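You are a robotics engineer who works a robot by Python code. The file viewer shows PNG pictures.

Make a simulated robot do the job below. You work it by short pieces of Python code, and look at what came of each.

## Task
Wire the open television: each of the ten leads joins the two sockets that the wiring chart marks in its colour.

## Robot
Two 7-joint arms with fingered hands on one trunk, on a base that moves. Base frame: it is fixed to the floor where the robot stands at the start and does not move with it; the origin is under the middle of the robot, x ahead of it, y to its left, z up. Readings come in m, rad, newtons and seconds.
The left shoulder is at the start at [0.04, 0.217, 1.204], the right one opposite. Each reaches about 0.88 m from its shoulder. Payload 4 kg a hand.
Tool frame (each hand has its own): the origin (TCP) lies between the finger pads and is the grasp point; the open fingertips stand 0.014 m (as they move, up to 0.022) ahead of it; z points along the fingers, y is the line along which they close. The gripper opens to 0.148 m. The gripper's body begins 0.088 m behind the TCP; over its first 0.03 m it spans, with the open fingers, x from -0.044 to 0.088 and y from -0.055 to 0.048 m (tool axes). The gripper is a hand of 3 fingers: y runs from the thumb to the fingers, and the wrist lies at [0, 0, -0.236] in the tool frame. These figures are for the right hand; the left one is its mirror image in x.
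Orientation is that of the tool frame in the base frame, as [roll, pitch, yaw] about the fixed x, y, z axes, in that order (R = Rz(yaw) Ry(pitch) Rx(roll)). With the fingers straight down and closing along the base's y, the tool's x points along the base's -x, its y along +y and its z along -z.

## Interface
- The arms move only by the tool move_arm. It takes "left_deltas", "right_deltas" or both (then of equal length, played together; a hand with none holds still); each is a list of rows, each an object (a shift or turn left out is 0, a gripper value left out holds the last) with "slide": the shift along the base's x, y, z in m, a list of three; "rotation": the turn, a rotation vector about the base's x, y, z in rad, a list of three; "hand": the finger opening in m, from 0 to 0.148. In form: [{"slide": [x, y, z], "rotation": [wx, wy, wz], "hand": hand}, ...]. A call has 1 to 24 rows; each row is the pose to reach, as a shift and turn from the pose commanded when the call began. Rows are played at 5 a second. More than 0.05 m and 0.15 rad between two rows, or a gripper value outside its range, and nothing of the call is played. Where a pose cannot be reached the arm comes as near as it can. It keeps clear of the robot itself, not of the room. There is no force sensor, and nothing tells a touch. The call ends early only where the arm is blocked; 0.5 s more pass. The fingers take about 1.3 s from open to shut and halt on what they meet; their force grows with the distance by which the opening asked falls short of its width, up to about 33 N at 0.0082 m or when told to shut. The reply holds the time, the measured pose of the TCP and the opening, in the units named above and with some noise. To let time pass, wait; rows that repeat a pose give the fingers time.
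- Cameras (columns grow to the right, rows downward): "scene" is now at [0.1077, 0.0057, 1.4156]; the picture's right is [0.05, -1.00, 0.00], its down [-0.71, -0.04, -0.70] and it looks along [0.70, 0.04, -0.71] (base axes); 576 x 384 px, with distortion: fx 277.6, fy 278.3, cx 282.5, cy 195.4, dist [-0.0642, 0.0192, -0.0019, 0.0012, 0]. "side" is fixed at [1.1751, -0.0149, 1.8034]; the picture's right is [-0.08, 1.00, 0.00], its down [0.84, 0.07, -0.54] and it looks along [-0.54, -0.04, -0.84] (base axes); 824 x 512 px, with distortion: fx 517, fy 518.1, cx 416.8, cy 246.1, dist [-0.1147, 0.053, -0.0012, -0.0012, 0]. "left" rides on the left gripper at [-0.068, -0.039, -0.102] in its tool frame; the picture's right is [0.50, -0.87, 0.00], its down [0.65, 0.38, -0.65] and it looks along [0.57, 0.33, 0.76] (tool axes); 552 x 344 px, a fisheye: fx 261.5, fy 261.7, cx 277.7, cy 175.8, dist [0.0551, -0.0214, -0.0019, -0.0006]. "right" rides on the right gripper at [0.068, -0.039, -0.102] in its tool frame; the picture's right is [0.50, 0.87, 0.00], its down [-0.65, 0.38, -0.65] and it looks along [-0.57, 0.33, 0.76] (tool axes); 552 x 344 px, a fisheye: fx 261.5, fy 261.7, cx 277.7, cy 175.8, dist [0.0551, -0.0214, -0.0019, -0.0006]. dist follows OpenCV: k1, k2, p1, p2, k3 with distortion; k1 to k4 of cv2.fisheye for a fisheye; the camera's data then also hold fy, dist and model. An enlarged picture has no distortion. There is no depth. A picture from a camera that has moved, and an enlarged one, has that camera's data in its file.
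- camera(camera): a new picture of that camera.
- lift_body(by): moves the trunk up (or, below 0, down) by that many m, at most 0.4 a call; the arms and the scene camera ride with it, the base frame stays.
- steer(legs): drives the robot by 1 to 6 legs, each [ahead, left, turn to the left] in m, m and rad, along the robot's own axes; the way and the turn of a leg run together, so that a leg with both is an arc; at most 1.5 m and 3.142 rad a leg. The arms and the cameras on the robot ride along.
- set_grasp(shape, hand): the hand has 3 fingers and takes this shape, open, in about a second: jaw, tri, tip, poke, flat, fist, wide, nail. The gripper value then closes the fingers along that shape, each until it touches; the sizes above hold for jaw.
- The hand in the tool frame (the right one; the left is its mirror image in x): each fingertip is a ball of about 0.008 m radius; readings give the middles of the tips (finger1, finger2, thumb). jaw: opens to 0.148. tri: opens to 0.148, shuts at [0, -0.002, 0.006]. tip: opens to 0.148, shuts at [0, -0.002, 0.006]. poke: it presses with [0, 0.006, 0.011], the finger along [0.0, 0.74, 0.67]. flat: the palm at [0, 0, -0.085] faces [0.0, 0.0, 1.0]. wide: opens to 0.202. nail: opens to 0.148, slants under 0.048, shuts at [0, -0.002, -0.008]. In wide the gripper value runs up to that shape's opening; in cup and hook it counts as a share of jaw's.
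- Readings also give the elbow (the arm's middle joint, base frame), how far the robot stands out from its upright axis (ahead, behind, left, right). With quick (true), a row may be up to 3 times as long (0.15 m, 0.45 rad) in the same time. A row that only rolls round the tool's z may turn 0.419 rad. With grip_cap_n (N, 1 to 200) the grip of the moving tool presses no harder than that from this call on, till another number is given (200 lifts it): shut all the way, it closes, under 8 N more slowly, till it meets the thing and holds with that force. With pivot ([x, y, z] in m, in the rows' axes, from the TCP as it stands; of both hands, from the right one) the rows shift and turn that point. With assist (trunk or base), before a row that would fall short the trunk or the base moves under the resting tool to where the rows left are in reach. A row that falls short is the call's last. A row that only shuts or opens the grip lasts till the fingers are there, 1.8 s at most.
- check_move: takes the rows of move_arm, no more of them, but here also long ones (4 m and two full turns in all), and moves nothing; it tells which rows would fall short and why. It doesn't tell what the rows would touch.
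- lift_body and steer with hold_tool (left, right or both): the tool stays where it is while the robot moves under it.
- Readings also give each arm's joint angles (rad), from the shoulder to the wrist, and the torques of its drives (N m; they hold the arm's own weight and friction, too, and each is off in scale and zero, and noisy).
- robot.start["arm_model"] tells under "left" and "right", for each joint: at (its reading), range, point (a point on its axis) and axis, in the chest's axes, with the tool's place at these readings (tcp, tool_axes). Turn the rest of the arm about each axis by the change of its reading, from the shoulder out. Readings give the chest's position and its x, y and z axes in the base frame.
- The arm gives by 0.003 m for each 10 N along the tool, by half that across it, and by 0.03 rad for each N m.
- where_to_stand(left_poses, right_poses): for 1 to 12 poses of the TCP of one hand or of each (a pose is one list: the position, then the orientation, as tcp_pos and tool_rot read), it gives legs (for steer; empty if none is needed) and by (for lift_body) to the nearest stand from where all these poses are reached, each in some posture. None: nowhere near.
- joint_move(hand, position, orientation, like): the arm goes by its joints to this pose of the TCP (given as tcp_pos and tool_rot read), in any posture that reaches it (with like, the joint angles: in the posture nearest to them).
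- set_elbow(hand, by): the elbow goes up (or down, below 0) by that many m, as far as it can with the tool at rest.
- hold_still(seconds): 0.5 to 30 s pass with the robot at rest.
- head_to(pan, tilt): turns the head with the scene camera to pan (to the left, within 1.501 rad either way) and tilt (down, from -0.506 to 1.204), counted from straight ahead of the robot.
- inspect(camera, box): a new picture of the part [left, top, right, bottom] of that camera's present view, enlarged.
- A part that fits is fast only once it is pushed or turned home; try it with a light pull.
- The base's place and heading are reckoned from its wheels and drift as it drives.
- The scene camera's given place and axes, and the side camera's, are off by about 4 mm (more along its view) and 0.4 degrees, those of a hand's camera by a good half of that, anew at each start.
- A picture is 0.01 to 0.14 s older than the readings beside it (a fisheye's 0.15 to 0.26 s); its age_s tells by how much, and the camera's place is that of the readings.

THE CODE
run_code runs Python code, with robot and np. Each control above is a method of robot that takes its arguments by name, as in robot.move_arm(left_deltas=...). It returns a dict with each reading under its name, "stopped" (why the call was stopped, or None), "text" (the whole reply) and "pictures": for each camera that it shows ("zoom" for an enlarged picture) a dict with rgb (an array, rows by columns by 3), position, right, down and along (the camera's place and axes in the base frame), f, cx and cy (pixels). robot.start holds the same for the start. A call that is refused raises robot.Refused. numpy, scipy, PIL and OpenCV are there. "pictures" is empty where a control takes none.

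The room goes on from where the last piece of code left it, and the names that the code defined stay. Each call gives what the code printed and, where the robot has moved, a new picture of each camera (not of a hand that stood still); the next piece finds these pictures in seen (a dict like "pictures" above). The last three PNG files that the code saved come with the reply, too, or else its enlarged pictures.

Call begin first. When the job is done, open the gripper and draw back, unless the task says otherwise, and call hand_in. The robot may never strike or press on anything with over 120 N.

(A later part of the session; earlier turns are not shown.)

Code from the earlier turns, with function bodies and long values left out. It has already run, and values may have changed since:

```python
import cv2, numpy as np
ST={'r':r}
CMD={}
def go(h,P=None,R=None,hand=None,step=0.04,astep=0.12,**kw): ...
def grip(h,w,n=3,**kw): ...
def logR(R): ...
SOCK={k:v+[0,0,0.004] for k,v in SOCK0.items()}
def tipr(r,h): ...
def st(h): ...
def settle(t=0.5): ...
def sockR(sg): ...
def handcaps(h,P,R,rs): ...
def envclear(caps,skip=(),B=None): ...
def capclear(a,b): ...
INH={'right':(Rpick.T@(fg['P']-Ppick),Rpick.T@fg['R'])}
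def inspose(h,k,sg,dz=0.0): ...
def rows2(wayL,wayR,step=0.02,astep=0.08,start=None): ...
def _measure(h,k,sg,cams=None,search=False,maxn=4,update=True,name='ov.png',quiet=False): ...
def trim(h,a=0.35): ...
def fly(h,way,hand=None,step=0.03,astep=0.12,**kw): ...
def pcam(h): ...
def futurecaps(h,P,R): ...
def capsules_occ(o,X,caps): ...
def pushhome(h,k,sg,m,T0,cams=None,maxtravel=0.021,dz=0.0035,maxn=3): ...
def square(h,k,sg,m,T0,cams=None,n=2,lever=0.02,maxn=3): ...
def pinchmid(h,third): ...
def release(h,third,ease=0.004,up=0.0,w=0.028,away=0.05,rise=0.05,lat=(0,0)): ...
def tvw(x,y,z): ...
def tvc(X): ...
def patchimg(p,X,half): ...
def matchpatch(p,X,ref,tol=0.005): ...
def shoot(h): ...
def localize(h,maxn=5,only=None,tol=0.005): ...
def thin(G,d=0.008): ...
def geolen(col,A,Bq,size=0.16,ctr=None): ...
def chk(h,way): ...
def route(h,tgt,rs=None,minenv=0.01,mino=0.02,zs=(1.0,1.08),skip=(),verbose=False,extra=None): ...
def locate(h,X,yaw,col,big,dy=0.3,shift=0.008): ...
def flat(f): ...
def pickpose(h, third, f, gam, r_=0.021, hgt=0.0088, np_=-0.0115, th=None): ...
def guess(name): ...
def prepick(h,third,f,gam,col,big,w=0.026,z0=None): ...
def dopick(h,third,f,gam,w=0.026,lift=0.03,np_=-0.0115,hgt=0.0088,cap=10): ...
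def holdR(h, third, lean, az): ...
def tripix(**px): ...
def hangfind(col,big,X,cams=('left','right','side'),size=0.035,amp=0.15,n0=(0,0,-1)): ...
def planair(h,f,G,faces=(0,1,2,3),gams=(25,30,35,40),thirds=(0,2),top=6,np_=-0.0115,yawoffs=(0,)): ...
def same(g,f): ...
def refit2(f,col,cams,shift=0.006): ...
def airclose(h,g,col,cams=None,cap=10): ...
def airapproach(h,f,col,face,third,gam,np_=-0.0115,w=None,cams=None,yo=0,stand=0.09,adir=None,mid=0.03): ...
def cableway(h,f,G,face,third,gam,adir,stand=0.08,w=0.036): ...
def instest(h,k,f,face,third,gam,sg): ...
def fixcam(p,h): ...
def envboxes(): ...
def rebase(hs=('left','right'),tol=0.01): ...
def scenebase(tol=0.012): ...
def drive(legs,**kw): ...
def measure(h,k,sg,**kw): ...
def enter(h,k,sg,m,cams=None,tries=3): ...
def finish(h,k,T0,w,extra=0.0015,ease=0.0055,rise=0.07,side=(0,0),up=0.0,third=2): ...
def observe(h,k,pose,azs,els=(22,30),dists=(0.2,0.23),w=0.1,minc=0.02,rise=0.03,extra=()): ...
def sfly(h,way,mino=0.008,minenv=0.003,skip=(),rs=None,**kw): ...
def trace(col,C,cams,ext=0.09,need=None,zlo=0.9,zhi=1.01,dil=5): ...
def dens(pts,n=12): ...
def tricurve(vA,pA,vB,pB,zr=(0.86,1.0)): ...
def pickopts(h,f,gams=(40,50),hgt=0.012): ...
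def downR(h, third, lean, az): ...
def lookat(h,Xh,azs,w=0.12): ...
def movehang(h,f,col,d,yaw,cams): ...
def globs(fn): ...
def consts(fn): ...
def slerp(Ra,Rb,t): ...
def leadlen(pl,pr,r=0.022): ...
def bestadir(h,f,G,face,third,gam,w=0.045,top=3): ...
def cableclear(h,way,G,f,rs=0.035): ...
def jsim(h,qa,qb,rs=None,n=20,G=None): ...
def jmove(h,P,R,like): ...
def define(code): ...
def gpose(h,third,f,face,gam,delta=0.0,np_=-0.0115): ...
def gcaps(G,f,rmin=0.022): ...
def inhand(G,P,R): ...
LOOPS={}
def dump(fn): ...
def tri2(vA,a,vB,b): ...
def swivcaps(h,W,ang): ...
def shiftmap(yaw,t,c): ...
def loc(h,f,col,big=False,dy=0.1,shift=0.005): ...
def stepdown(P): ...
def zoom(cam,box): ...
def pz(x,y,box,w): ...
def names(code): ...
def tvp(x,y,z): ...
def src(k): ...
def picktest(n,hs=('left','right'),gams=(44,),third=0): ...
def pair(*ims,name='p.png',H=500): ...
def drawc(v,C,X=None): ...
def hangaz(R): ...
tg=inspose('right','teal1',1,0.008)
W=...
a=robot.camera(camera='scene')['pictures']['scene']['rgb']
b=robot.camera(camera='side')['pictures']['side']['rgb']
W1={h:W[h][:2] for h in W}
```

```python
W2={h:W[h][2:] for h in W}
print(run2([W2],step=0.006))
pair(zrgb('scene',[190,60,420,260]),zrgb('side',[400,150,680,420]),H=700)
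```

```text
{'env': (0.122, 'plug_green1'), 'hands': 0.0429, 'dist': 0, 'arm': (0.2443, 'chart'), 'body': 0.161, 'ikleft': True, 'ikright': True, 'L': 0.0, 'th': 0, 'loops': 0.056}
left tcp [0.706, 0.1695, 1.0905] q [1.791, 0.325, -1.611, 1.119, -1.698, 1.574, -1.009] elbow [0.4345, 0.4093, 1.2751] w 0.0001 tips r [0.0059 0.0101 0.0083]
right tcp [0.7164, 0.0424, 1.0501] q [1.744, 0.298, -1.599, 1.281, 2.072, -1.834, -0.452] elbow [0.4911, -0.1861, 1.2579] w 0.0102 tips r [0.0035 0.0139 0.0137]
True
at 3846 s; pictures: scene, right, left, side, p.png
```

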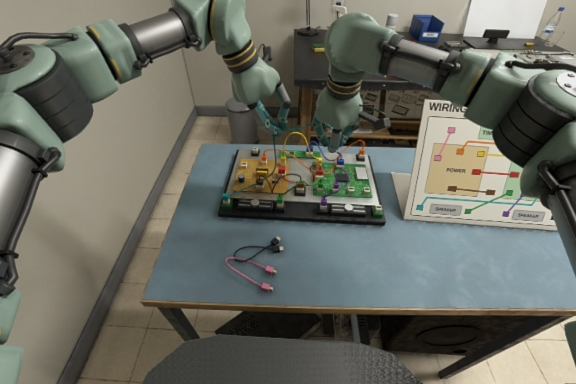

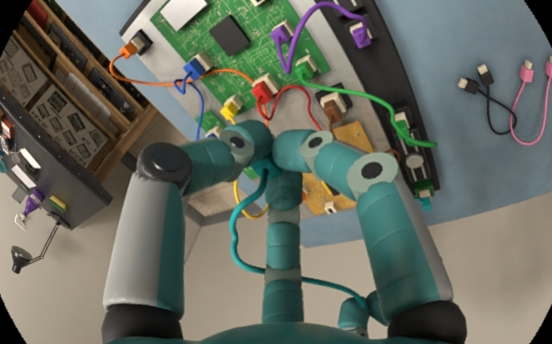

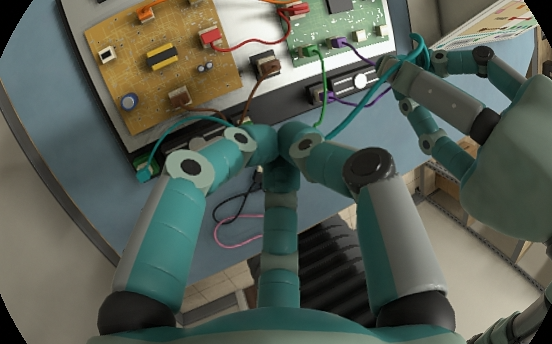

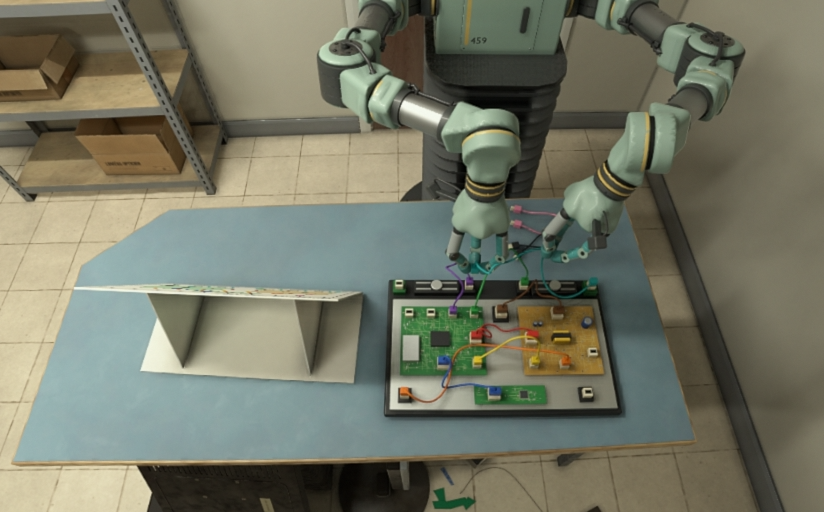

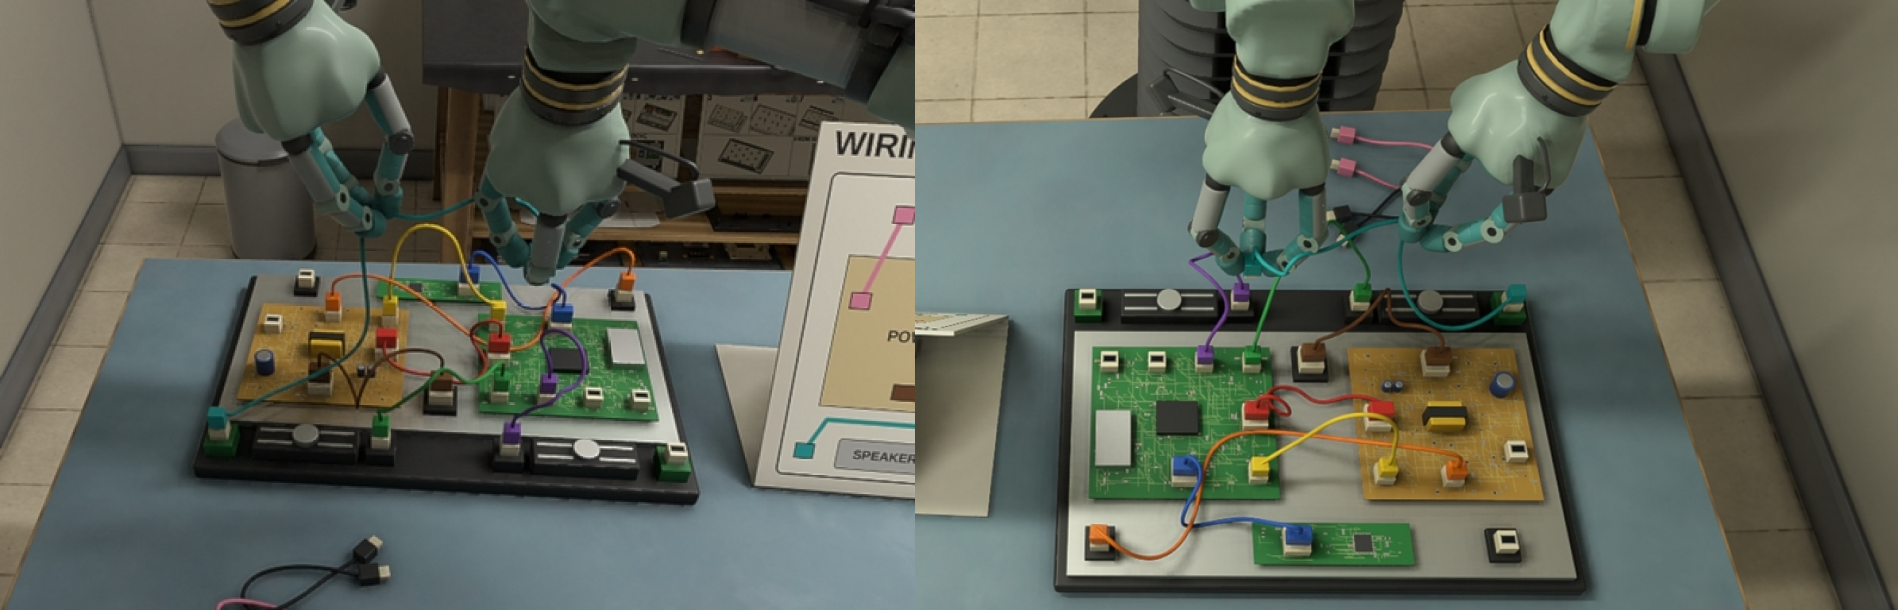

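```python
for L_,R_ in [((80,20,1050),(60,-105,1010)),((80,15,1040),(62,-112,1005)),((85,10,1030),(62,-118,1000))]:
    Wt={'left':[(tvp(*L_),CMD['left'][1])],'right':[(tvp(*R_),CMD['right'][1])]}
    e=ev(rows2(Wt['left'],Wt['right'],step=0.008));print({k:v for k,v in e.items() if k[0]!='q'})
print(np.degrees(np.linalg.norm(logR(CMD['right'][1]@tg[1].T))))
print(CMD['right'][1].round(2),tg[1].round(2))
src('insinfo');src('release');src('insert');src('lastpush')
```

```text
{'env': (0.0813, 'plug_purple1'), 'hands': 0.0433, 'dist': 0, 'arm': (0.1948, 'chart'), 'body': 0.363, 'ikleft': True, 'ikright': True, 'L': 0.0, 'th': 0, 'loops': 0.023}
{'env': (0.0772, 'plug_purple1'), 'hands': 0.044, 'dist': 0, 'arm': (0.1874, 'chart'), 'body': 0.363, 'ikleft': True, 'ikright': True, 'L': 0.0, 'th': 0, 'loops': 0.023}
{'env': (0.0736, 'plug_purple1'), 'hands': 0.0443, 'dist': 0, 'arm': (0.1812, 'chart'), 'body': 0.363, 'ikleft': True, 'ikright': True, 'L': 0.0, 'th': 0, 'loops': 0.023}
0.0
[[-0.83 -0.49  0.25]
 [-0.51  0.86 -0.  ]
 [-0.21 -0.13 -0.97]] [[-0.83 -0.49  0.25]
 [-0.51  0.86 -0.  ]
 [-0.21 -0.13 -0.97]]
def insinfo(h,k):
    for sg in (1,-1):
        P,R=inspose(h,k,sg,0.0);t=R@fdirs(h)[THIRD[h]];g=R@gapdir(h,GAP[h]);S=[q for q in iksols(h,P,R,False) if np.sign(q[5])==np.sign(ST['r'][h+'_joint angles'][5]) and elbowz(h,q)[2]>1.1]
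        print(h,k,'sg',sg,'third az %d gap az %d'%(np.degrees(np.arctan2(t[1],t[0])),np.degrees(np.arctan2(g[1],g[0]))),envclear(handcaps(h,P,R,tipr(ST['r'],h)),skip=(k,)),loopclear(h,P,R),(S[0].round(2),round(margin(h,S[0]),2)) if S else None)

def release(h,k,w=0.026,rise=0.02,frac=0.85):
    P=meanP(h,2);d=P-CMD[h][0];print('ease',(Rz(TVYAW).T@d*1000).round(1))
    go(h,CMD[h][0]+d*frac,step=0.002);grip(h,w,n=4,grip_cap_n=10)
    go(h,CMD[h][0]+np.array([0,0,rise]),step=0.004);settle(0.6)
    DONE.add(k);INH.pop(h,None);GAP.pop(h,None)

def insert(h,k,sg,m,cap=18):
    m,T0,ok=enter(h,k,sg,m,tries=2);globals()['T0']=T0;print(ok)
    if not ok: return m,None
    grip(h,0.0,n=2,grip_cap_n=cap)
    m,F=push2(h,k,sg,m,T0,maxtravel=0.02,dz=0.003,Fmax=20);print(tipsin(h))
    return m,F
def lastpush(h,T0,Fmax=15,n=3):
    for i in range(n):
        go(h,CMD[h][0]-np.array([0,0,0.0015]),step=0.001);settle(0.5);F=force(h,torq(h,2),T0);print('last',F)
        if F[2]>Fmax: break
at 3846 s; pictures: none, as the robot has not moved
```

```python
Wt={'left':[(tvp(85,10,1030),CMD['left'][1])],'right':[(tvp(62,-118,1000),CMD['right'][1])]}
print(run2([Wt],step=0.006))
pair(zrgb('scene',[190,80,420,260]),zrgb('side',[380,200,660,420]),H=650)
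```

```text
{'env': (0.0736, 'plug_purple1'), 'hands': 0.0443, 'dist': 0, 'arm': (0.1812, 'chart'), 'body': 0.362, 'ikleft': True, 'ikright': True, 'L': 0.0, 'th': 0, 'loops': 0.023}
left tcp [0.7512, 0.1186, 1.0292] q [1.677, 0.098, -1.627, 0.773, -1.695, 1.513, -1.127] elbow [0.4571, 0.3283, 1.2336] w 0.0001 tips r [0.0059 0.0082 0.0083]
right tcp [0.7376, -0.0128, 1.0013] q [1.637, 0.401, -1.576, 1.281, 1.953, -1.759, -0.581] elbow [0.4888, -0.2266, 1.2192] w 0.0102 tips r [0.0035 0.0139 0.0137]
True
at 3851 s; pictures: scene, right, left, side, p.png
```

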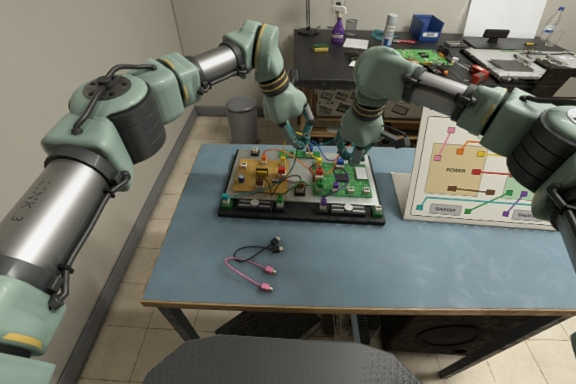

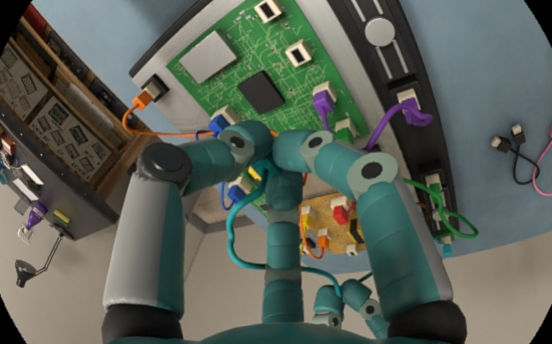

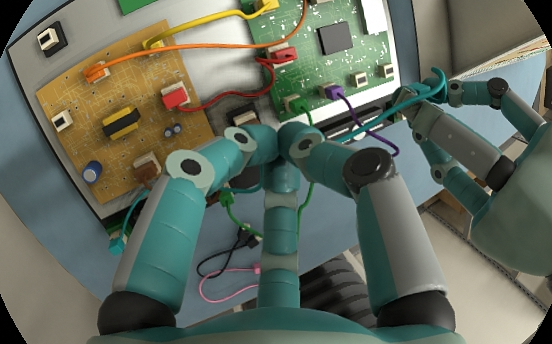

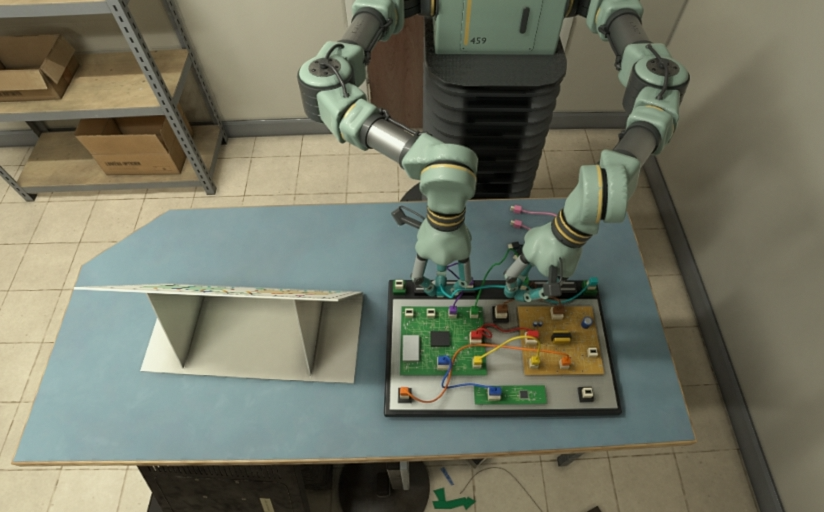

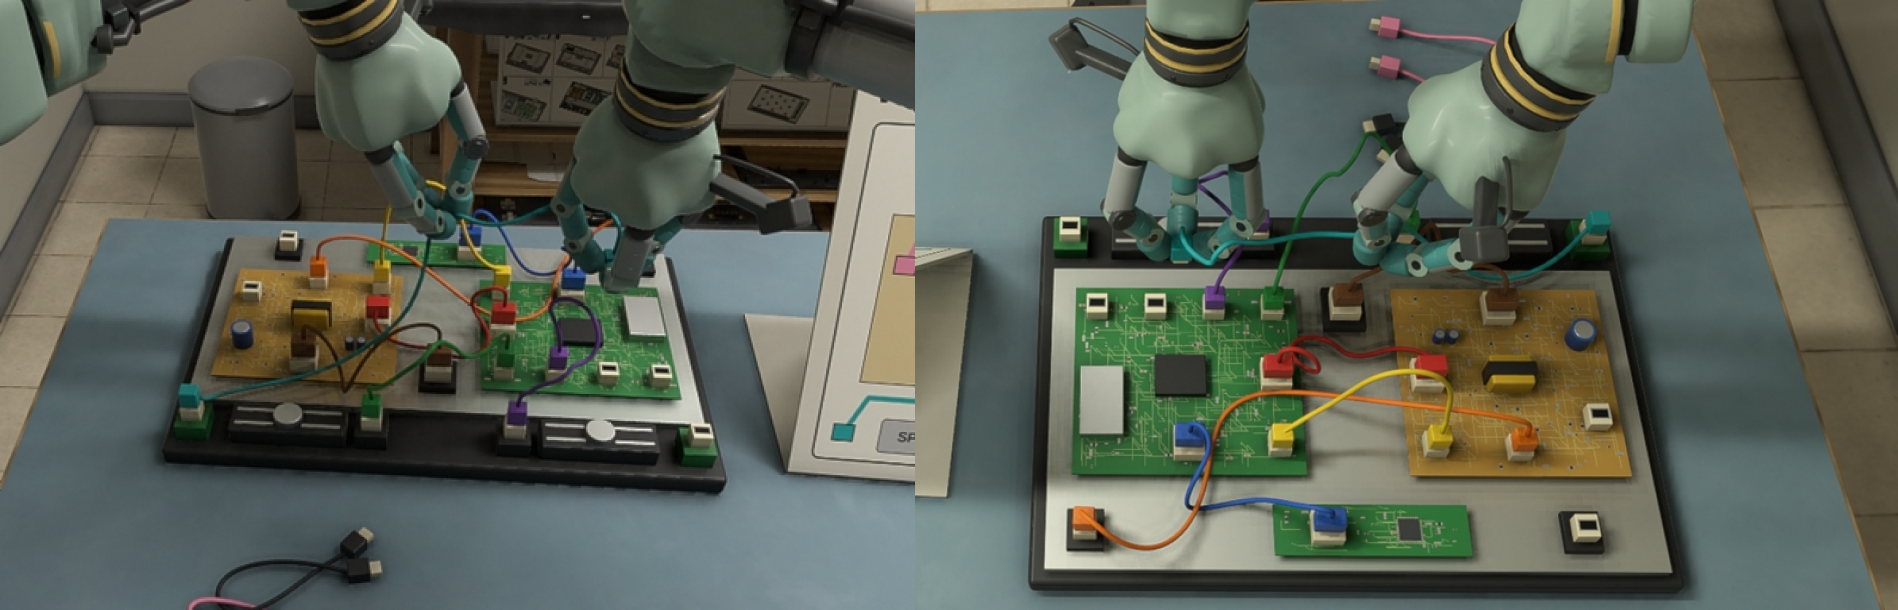

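```python
grip('left',0.02,n=4,grip_cap_n=10);grip('left',0.05,n=4);settle(1.0)
st('right')
pair(zrgb('scene',[190,80,420,260]),zrgb('side',[380,200,660,420]),H=650)
```

```text
right tcp [0.7376, -0.0128, 1.0013] q [1.637, 0.401, -1.576, 1.281, 1.953, -1.759, -0.581] elbow [0.4888, -0.2266, 1.2192] w 0.0102 tips r [0.0035 0.0139 0.0137]
at 3855 s; pictures: scene, left, side, p.png
```

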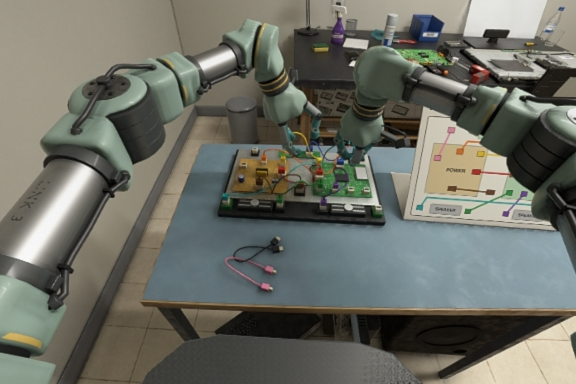

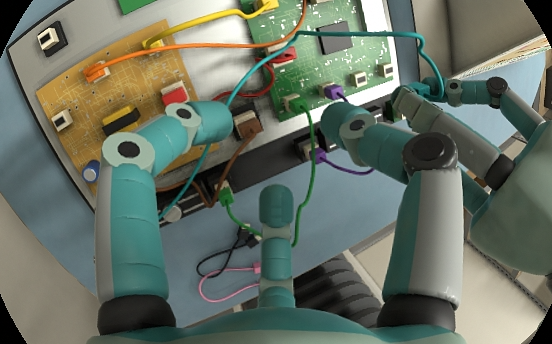

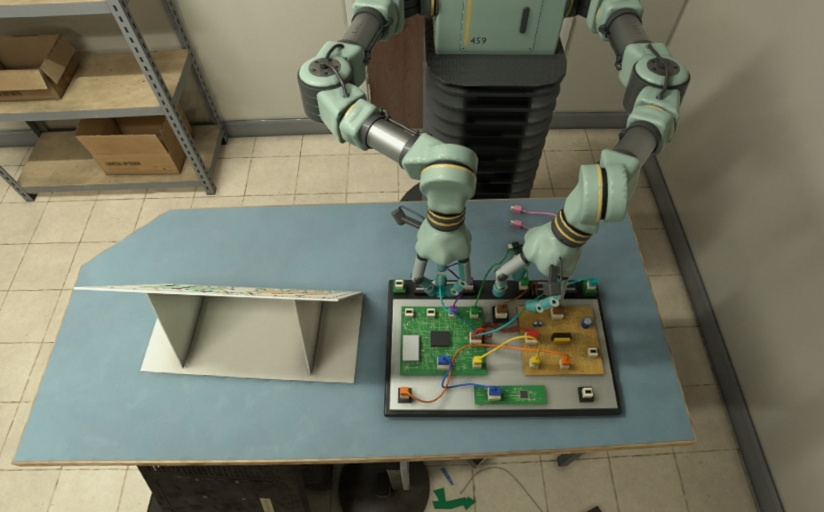

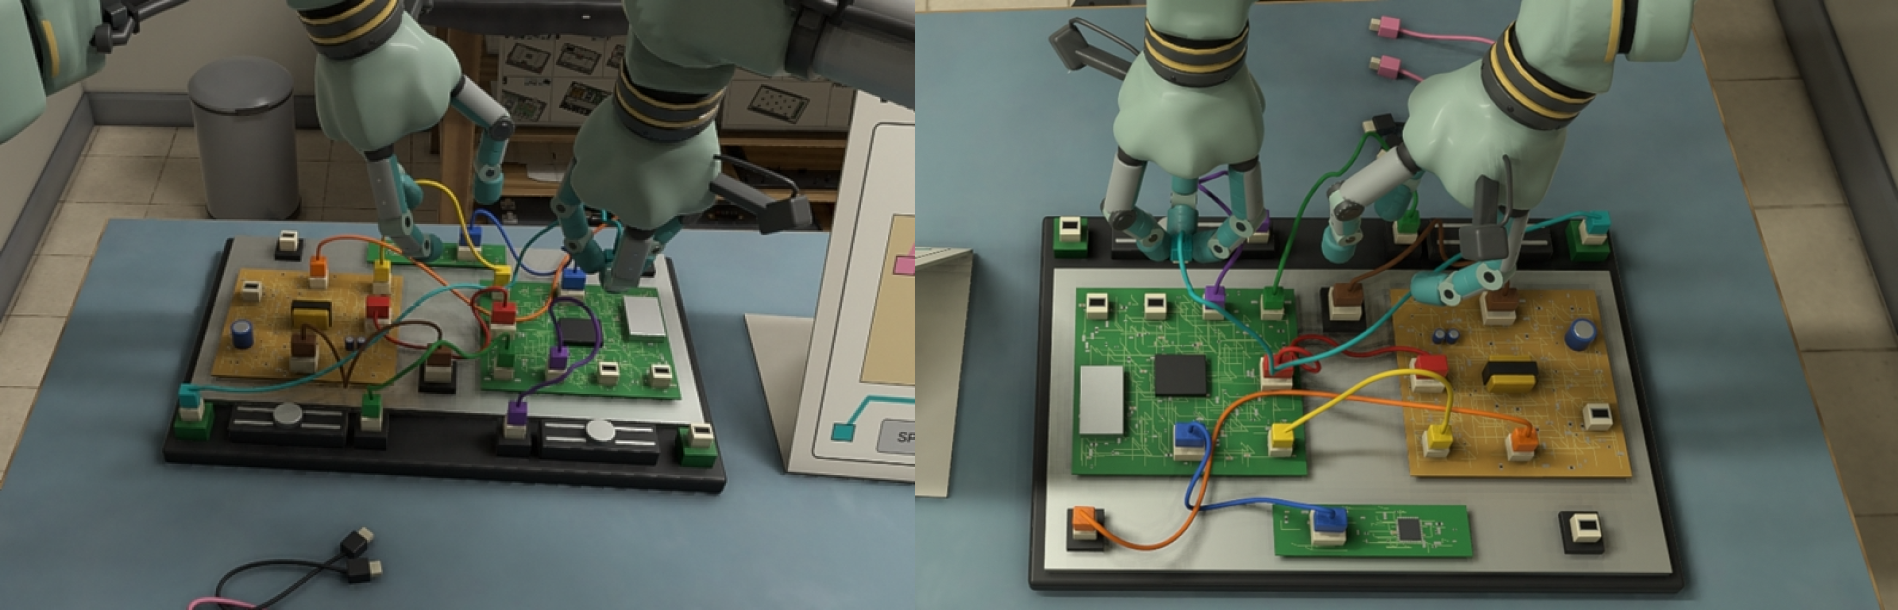

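```python
go('left',CMD['left'][0]+np.array([-0.02,0.02,0.05]),step=0.01);grip('left',0.002,n=4)
settle(0.5)
out=holdscan('left','teal1',tg,N=60000,azr=(90,260),dr=(0.08,0.2),zr=(0.93,1.03),elmax=35)
res=eyepick('left',out,tg,azpref=150)
```

```text
{'fov': 38530, 'reach': 14432, 'own': 2892, 'other': 1638, 'env plug_brown2': 49, 'env plug_purple2': 43, 'env plug_green1': 8, 'env plug_green2': 54, 'env plug_brown1': 5, 'env spkL': 2} 2347
[-115.  -71.  956.] [ 0.13 -0.84 -0.53] L 0.000 th 0 own 0.0220 vis 0.0020 el 10 dist 0.28 caz 139 loops 0.048 oth 0.092
[-57. -44. 967.] [ 0.78 -0.4  -0.48] L 0.000 th 0 own 0.0201 vis 0.0020 el 12 dist 0.28 caz 142 loops 0.024 oth 0.059
[-90. -84. 937.] [ 0.23 -0.68 -0.69] L 0.000 th 0 own 0.0054 vis 0.0020 el 12 dist 0.26 caz 141 loops 0.042 oth 0.065
[-103.  -85.  934.] [ 0.47 -0.64 -0.61] L 0.000 th 0 own 0.0301 vis 0.0019 el 12 dist 0.26 caz 140 loops 0.063 oth 0.085
[-57. -38. 944.] [ 0.89 -0.2  -0.42] L 0.000 th 0 own 0.0017 vis 0.0018 el 12 dist 0.29 caz 140 loops 0.032 oth 0.075
[-84. -69. 948.] [ 0.8  -0.4  -0.45] L 0.000 th 0 own 0.0228 vis 0.0018 el 11 dist 0.28 caz 145 loops 0.056 oth 0.078
[-109.  -79.  947.] [ 0.09 -0.79 -0.61] L 0.000 th 0 own 0.0221 vis 0.0018 el 11 dist 0.26 caz 138 loops 0.041 oth 0.084
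[-42. -14. 983.] [ 0.56 -0.76 -0.32] L 0.000 th 0 own 0.0253 vis 0.0018 el 13 dist 0.29 caz 143 loops 0.017 oth 0.077
0 [-90. -84. 937.] [ 0.23 -0.68 -0.69] L 0.000 own 0.0054 vis 0.0020 el 12 dist 0.26 caz 141 loops 0.042 oth 0.065 [ 1.2  0.4 -1.4  1.8 -2.2  1.   1.9] arms 0.135
1 [-73. -99. 947.] [ 0.31 -0.6  -0.74] L 0.000 own 0.0107 vis 0.0013 el 18 dist 0.25 caz 142 loops 0.034 oth 0.046 [ 1.3  0.3 -1.4  1.8 -2.3  1.1  1.9] arms 0.105
2 [-109.  -79.  947.] [ 0.09 -0.79 -0.61] L 0.000 own 0.0221 vis 0.0018 el 11 dist 0.26 caz 138 loops 0.041 oth 0.084 [ 1.2  0.4 -1.4  1.7 -1.8  0.9  1.4] arms 0.151
3 [-66. -89. 961.] [ 0.17 -0.79 -0.58] L 0.000 own 0.0100 vis 0.0013 el 15 dist 0.24 caz 138 loops 0.021 oth 0.034 [ 1.2  0.4 -1.4  1.6 -1.8  0.9  1.7] arms 0.135
4 [-115.  -71.  956.] [ 0.13 -0.84 -0.53] L 0.000 own 0.0220 vis 0.0020 el 10 dist 0.28 caz 139 loops 0.048 oth 0.092 [ 1.1  0.5 -1.3  1.8 -1.8  0.8  1.5] arms 0.178
5 [-91. -75. 968.] [ 0.13 -0.78 -0.61] L 0.000 own 0.0102 vis 0.0013 el 16 dist 0.27 caz 139 loops 0.035 oth 0.058 [ 1.2  0.4 -1.4  1.7 -1.8  0.9  1.7] arms 0.148
6 [-108.  -84.  978.] [ 0.33 -0.78 -0.53] L 0.000 own 0.0184 vis 0.0012 el 14 dist 0.29 caz 147 loops 0.065 oth 0.075 [ 1.1  0.5 -1.3  2.  -2.3  0.9  2.2] arms 0.175
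7 [-65. -72. 988.] [ 0.22 -0.83 -0.51] L 0.000 own 0.0063 vis 0.0012 el 19 dist 0.27 caz 142 loops 0.025 oth 0.035 [ 1.2  0.5 -1.3  1.7 -1.8  0.8  2.1] arms 0.161
32 candidates
at 3861 s; pictures: scene, left, side
```

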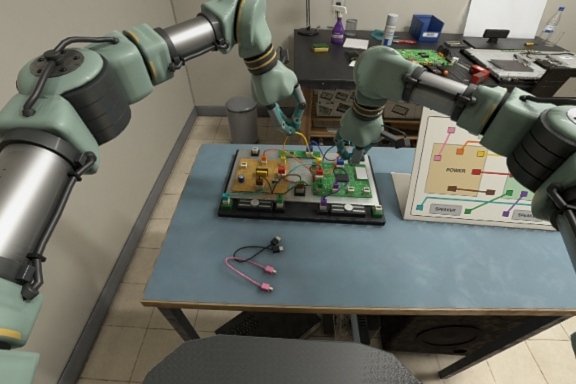

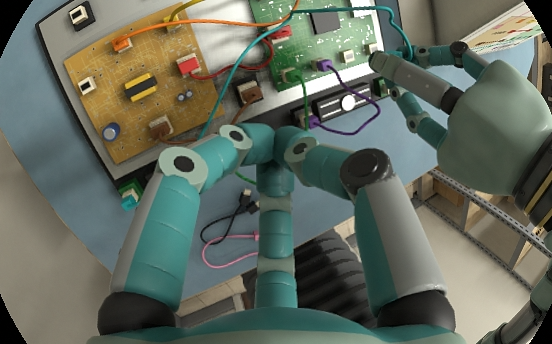

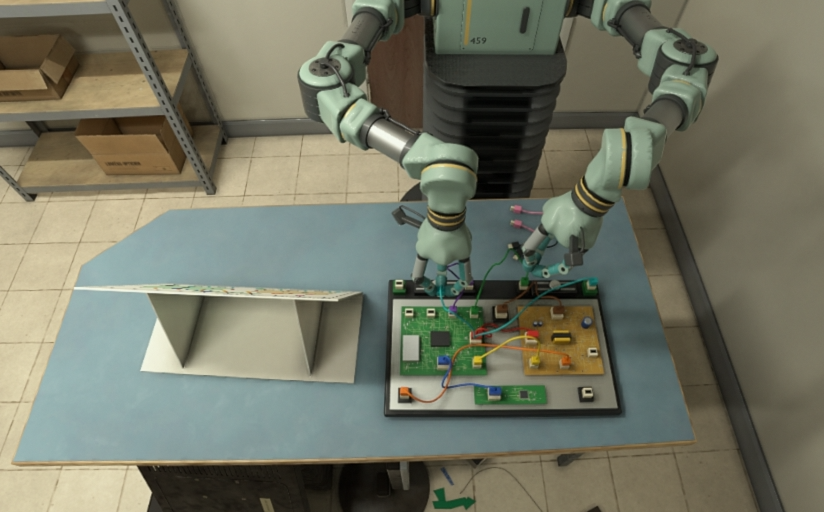

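```python
d=res[0]
Wl,pen=plan_one('left',(d['P'],d['R']),up0=0.0,lift=0.04)
for P,R in Wl: print(tvc(P).round())
if pen<0.1: print(run1('left',Wl))
```

```text
left roll -121 penalty 0.00 {'other': 0.05, 'loops': 0.029, 'env': 0.058, 'mg': 0.66, 'q': array([ 1.2,  0.4, -1.3,  1.8, -2.2,  1.1,  1.8]), 'arms': 0.107, 'armenv': 0.149} 0
[  27.    3. 1054.]
[ -12.  -26. 1028.]
[ -51.  -55. 1003.]
[-90. -84. 977.]
[-90. -84. 937.]
left tcp [0.5821, 0.0108, 0.9366] q [1.168, 0.377, -1.326, 1.794, -2.22, 1.073, 1.834] elbow [0.4087, 0.4263, 1.0691] w 0.0002 tips r [0.0075 0.0077 0.0039]
True
at 3888 s; pictures: scene, left, side
```

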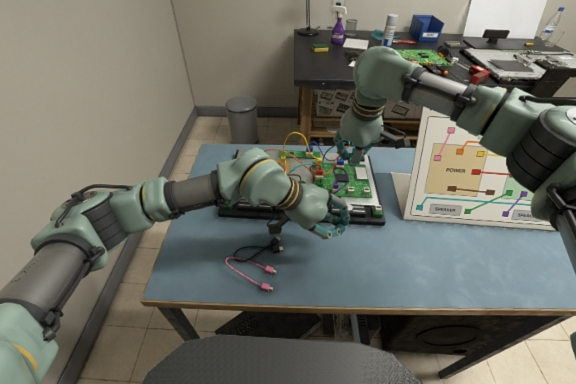

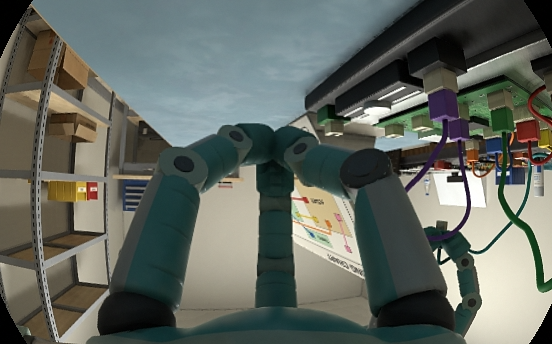

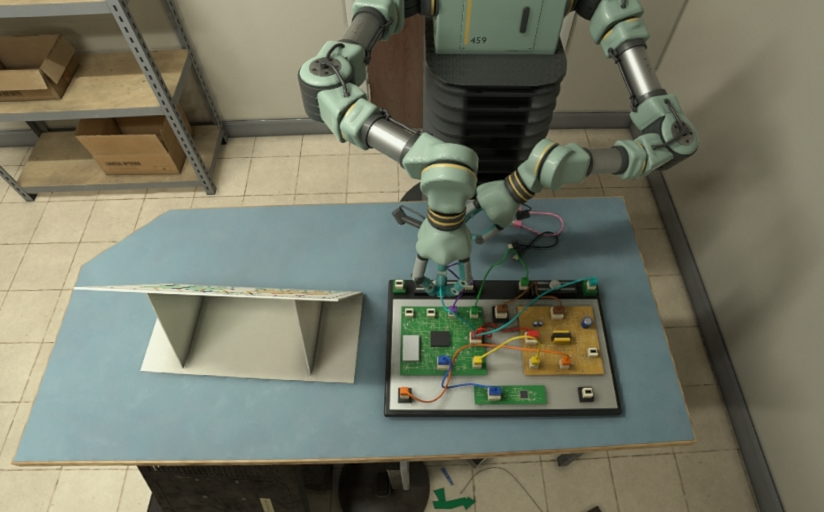

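```python
P1,R1=tg
for dz in [0.06,0.04,0.02,0.0,-0.008,-0.016]:
    hc=handcaps('right',P1+np.array([0,0,dz]),R1,tipr(ST['r'],'right'));print(dz,envclear(hc,skip=('teal1',)),round(capclear(hc,loopcaps()),4))
print(tvc(CMD['right'][0]).round(),tvc(P1).round())
go('right',P1+np.array([0.004,-0.004,0.07]),step=0.005);go('right',P1+np.array([0.002,-0.002,0.035]),step=0.004);settle(0.6);st('right')
pair(zrgb('left',[370,80,552,260])[::-1,::-1],zrgb('side',[390,240,560,380]),H=800)
```

```text
0.06 (0.0553, 'plug_purple1') 0.0245
0.04 (0.0376, 'plug_purple1') 0.0223
0.02 (0.0223, 'plug_purple1') 0.017
0.0 (0.0079, 'plug_purple1') 0.0128
-0.008 (0.0016, 'plug_purple1') 0.007
-0.016 (-0.0015, 'plug_purple1') 0.0008
[  62. -118. 1000.] [  53. -134.  917.]
right tcp [0.7311, -0.0302, 0.9528] q [1.548, 0.454, -1.58, 1.342, 1.848, -1.684, -0.593] elbow [0.4892, -0.2433, 1.1903] w 0.0104 tips r [0.0035 0.0139 0.0144]
at 3892 s; pictures: scene, right, side, p.png
```

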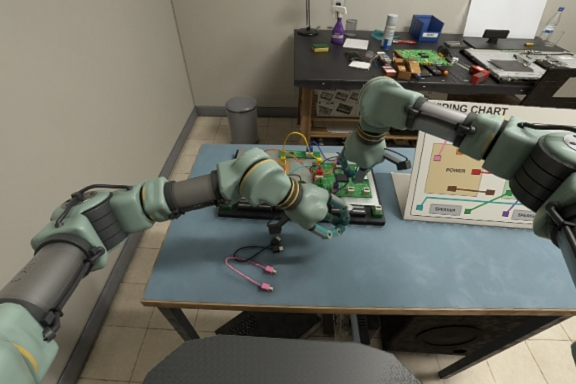

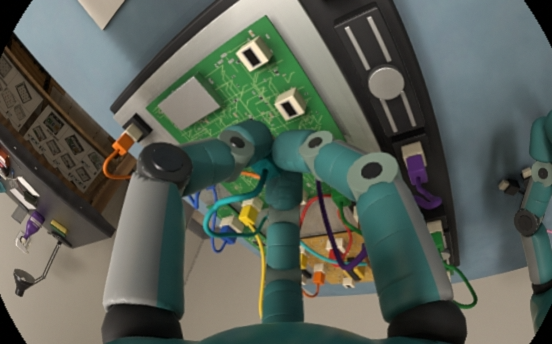

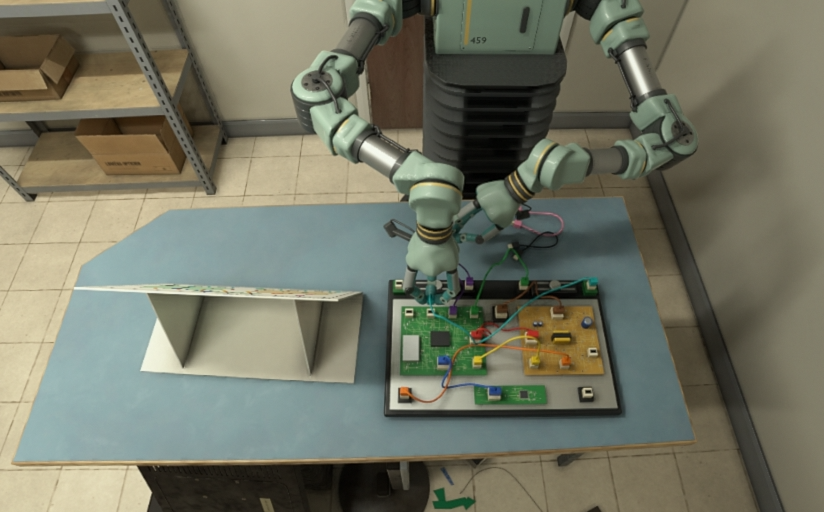

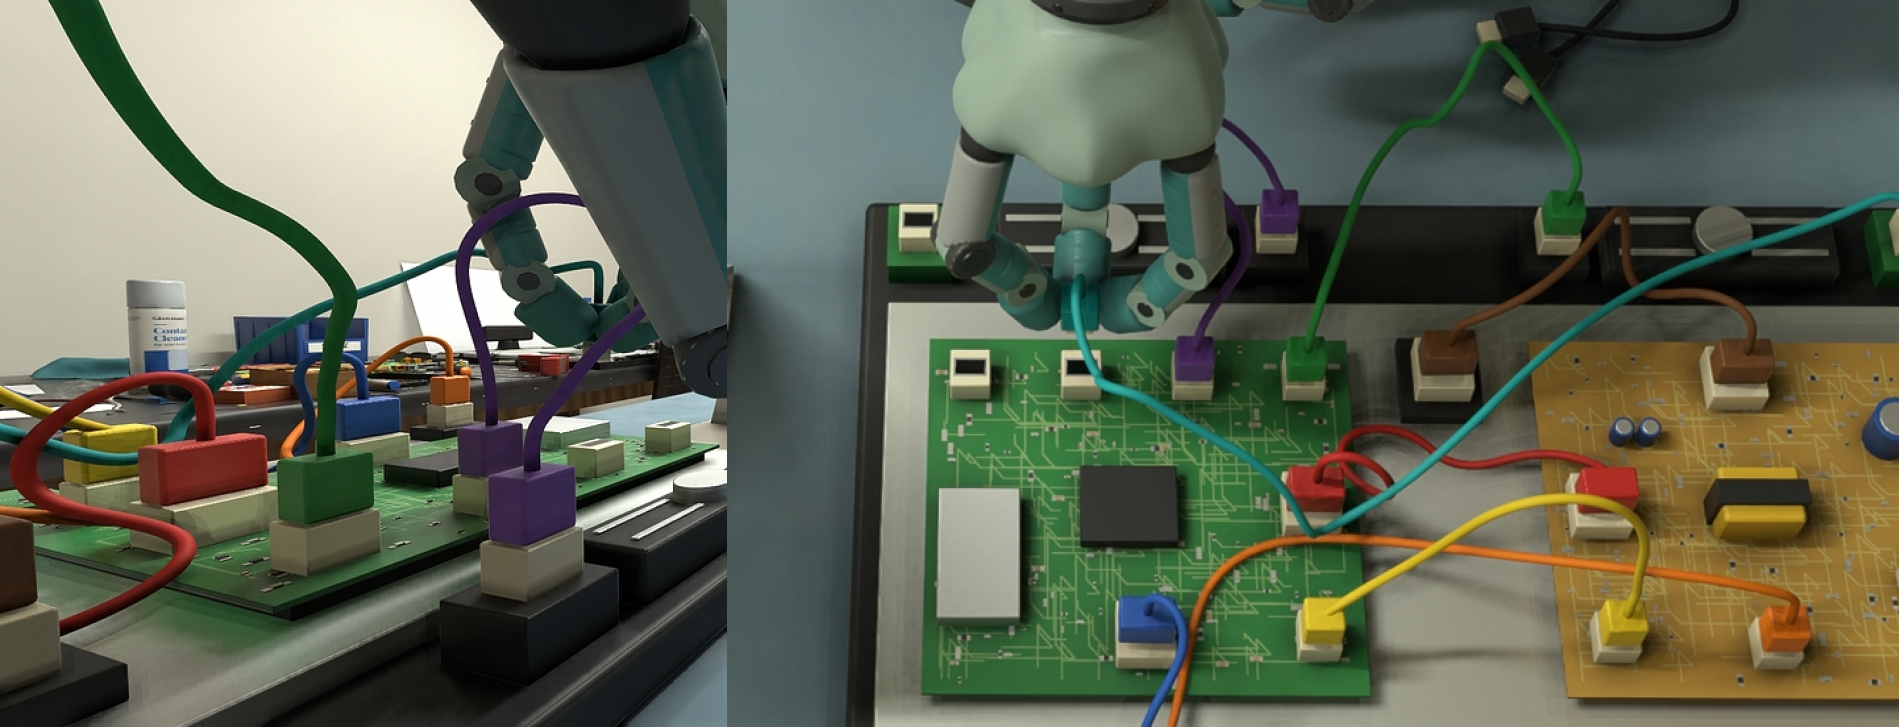

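```python
go('right',P1+np.array([0,0,0.012]),step=0.003);go('right',P1,step=0.002);settle(0.6)
m=measure('right','teal1',1,search=True)
```

```text
P [ 0.7376 -0.0286  0.9051] n [ 0.0098 -0.1171 -0.9931] w [ 0.0363  0.9925 -0.1166] inl 71/97 rms 0.053 [ 0.0892  0.0671  0.1347 -0.0936 -0.0728 -0.1326]
tip [-1.79 -3.37  1.31] rot [-6.7 -0.4 -6.2] inl 71/97 offs 0.13 in hand [-1.88 -3.17  0.86] [-7.  -0.6 -6.1] creep 1.2 [3, 0]
at 3896 s; pictures: scene, right, side, ov.png
```

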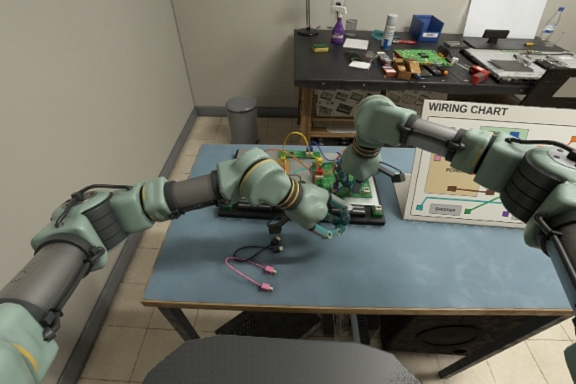

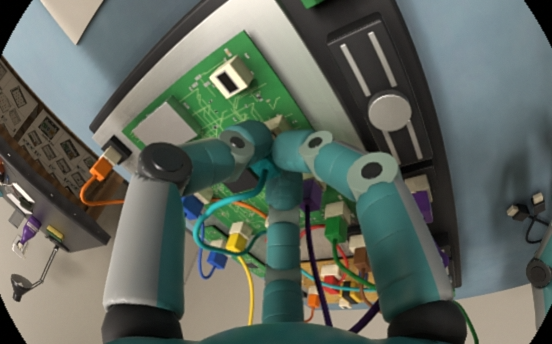

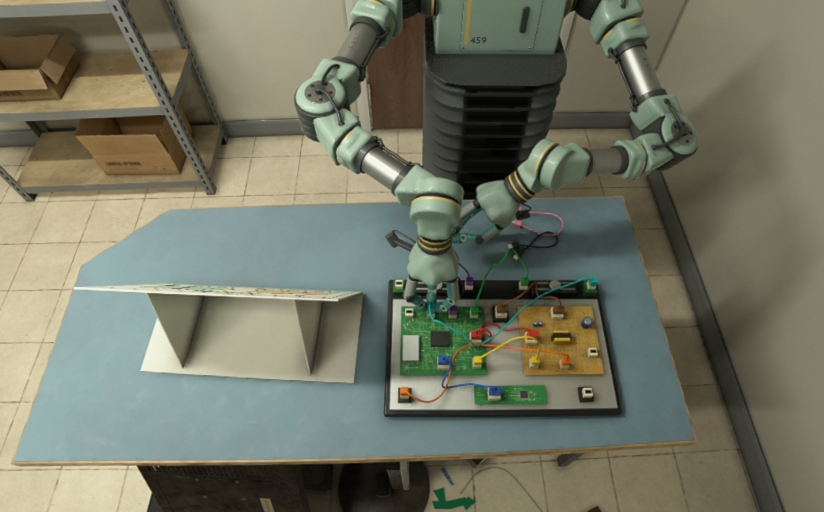

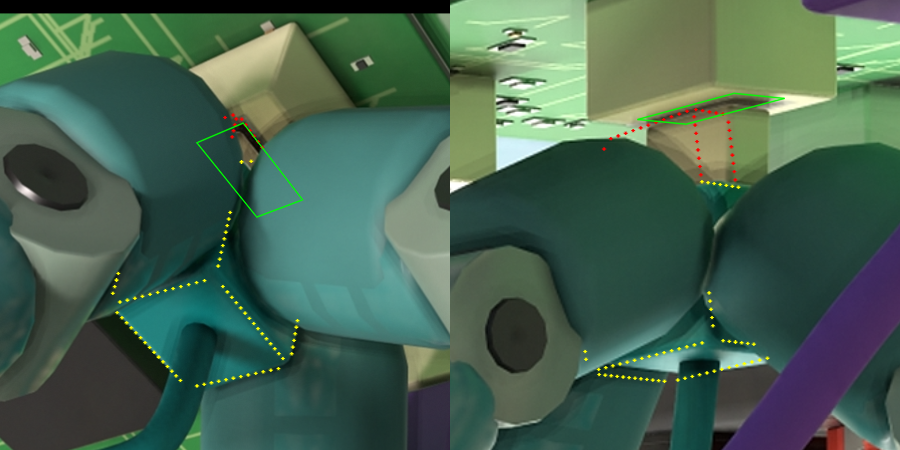

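```python
dump(measure)
print(m.keys() if isinstance(m,dict) else type(m))
pair(zrgb('left',[405,105,445,150])[::-1,::-1],zrgb('right',[235,105,305,185]),H=800)
```

```text
measure : INH h [] =>old; _measure h, k sg kw () =>g; g 'inl' [] 0.72 g 'n' [] * bool(<) ? kw get 'search' () ? old INH h True kw 'search' _measure h, k sg kw () =>g; g RET

dict_keys(['P', 'R', 'D', 'offs', 'n', 'inl', 'rms', 'views', 'e', 'a', 'L'])
at 3896 s; pictures: p.png
```

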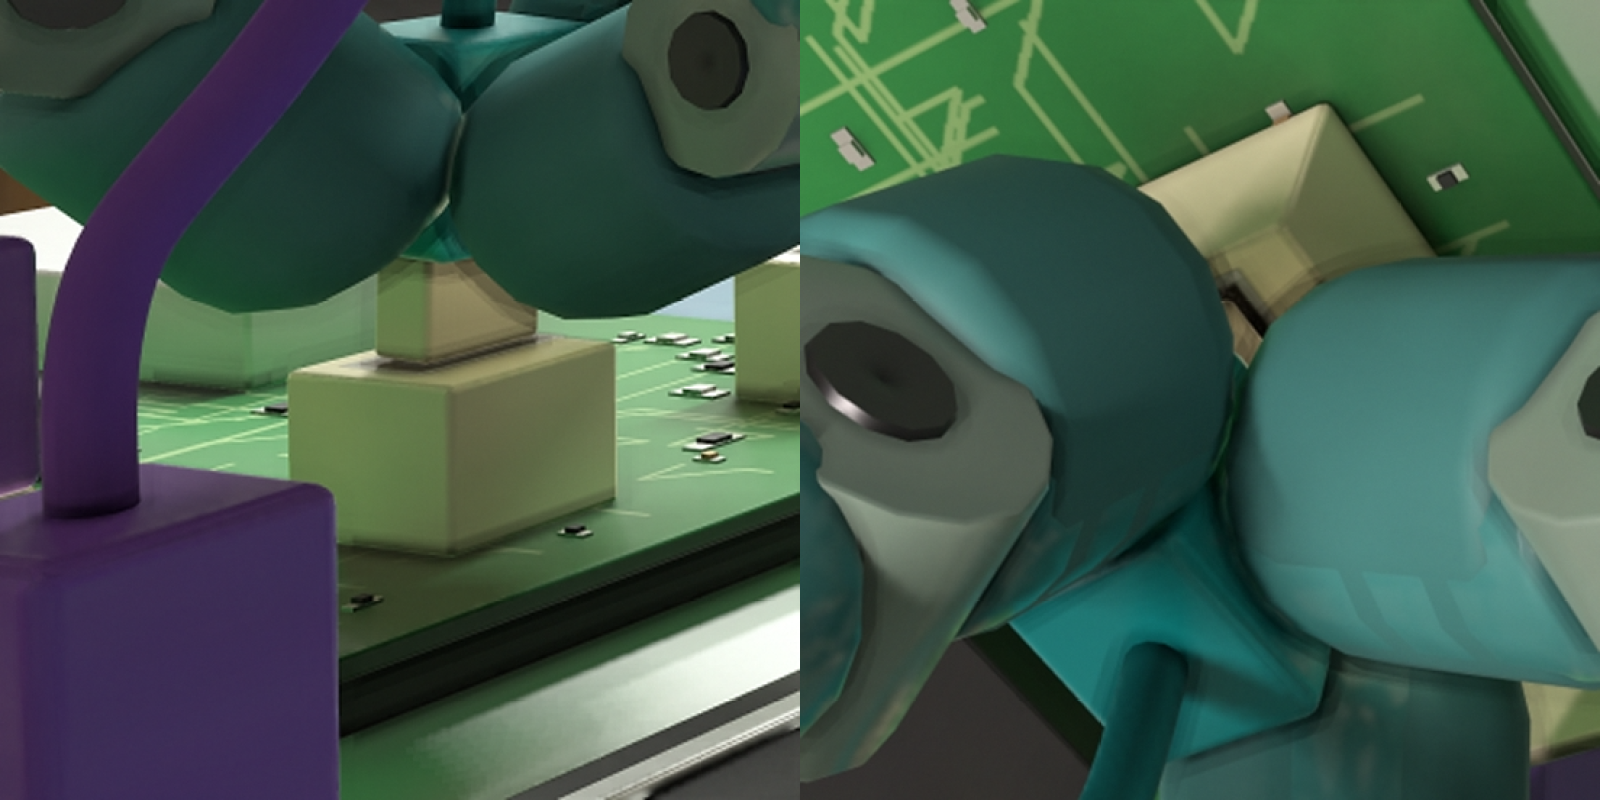

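```python
dump(_measure);dump(enter);dump(inspose);src('push2')
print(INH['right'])
```

```text
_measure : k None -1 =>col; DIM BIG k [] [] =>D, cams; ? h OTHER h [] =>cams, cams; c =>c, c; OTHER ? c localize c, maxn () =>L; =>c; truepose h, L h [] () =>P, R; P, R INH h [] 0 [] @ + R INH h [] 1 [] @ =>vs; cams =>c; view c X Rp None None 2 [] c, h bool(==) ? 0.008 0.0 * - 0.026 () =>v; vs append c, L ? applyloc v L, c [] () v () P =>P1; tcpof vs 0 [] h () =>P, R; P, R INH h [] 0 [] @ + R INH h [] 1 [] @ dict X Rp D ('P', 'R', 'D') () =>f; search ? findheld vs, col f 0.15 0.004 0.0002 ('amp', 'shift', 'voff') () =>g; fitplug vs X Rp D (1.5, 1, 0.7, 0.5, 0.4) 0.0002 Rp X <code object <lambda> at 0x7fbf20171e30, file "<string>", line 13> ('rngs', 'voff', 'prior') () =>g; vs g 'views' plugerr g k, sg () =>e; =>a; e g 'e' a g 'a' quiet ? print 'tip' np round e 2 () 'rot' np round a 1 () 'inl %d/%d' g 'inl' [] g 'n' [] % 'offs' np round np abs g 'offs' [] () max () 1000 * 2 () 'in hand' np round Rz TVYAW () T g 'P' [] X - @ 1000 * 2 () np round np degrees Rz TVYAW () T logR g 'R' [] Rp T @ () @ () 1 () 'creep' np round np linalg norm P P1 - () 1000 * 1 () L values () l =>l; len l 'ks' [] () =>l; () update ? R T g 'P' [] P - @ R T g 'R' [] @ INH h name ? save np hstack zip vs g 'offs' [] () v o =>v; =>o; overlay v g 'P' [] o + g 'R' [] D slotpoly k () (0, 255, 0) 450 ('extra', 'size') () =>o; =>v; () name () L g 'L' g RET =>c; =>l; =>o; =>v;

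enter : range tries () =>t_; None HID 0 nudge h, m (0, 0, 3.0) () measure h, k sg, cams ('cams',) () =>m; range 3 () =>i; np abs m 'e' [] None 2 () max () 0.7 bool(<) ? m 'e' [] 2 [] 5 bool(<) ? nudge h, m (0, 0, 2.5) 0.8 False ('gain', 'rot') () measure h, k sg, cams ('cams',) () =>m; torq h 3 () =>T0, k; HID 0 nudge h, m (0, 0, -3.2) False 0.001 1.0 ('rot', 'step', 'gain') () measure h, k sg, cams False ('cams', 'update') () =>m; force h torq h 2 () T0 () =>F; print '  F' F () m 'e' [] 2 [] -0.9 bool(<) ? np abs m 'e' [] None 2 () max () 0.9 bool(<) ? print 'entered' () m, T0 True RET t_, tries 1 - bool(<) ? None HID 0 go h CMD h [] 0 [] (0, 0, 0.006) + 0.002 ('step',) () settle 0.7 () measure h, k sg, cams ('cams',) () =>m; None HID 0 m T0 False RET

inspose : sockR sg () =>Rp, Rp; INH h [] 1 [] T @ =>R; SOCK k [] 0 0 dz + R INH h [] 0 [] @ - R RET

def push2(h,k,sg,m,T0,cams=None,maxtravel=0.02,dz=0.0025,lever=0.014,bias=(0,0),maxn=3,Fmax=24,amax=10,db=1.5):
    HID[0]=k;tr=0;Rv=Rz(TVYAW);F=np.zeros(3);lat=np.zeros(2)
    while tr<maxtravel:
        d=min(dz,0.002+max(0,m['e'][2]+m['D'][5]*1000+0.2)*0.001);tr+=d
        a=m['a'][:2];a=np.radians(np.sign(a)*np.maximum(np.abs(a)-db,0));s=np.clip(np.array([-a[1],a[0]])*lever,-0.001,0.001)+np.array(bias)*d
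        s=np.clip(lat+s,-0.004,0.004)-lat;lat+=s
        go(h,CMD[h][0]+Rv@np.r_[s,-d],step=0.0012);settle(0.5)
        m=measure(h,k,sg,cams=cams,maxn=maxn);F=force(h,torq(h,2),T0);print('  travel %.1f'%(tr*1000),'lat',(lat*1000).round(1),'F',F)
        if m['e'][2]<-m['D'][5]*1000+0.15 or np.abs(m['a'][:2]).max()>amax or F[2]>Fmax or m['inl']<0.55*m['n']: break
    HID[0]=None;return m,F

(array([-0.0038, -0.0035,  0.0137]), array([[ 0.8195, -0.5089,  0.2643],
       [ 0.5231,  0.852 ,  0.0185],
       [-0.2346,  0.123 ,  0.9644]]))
at 3896 s; pictures: none, as the robot has not moved
```

```python
Rp=sockR(1);INH['right']=(tg[1].T@(SOCK['teal1']+np.array([0,0,0.008])-tg[0]),tg[1].T@Rp);INH0=INH['right']
go('right',CMD['right'][0]+np.array([0,0,0.003]),step=0.001);settle(0.7)
m=_measure('right','teal1',1)
```

```text
tip [-0.42  0.29  3.34] rot [ 0.2 -2.6 -0.1] inl 89/98 offs 0.07 in hand [-0.5  -1.03  0.24] [-0.  -2.7 -0.1] creep 3.7 [3, 0]
at 3898 s; pictures: scene, side, ov.png
```

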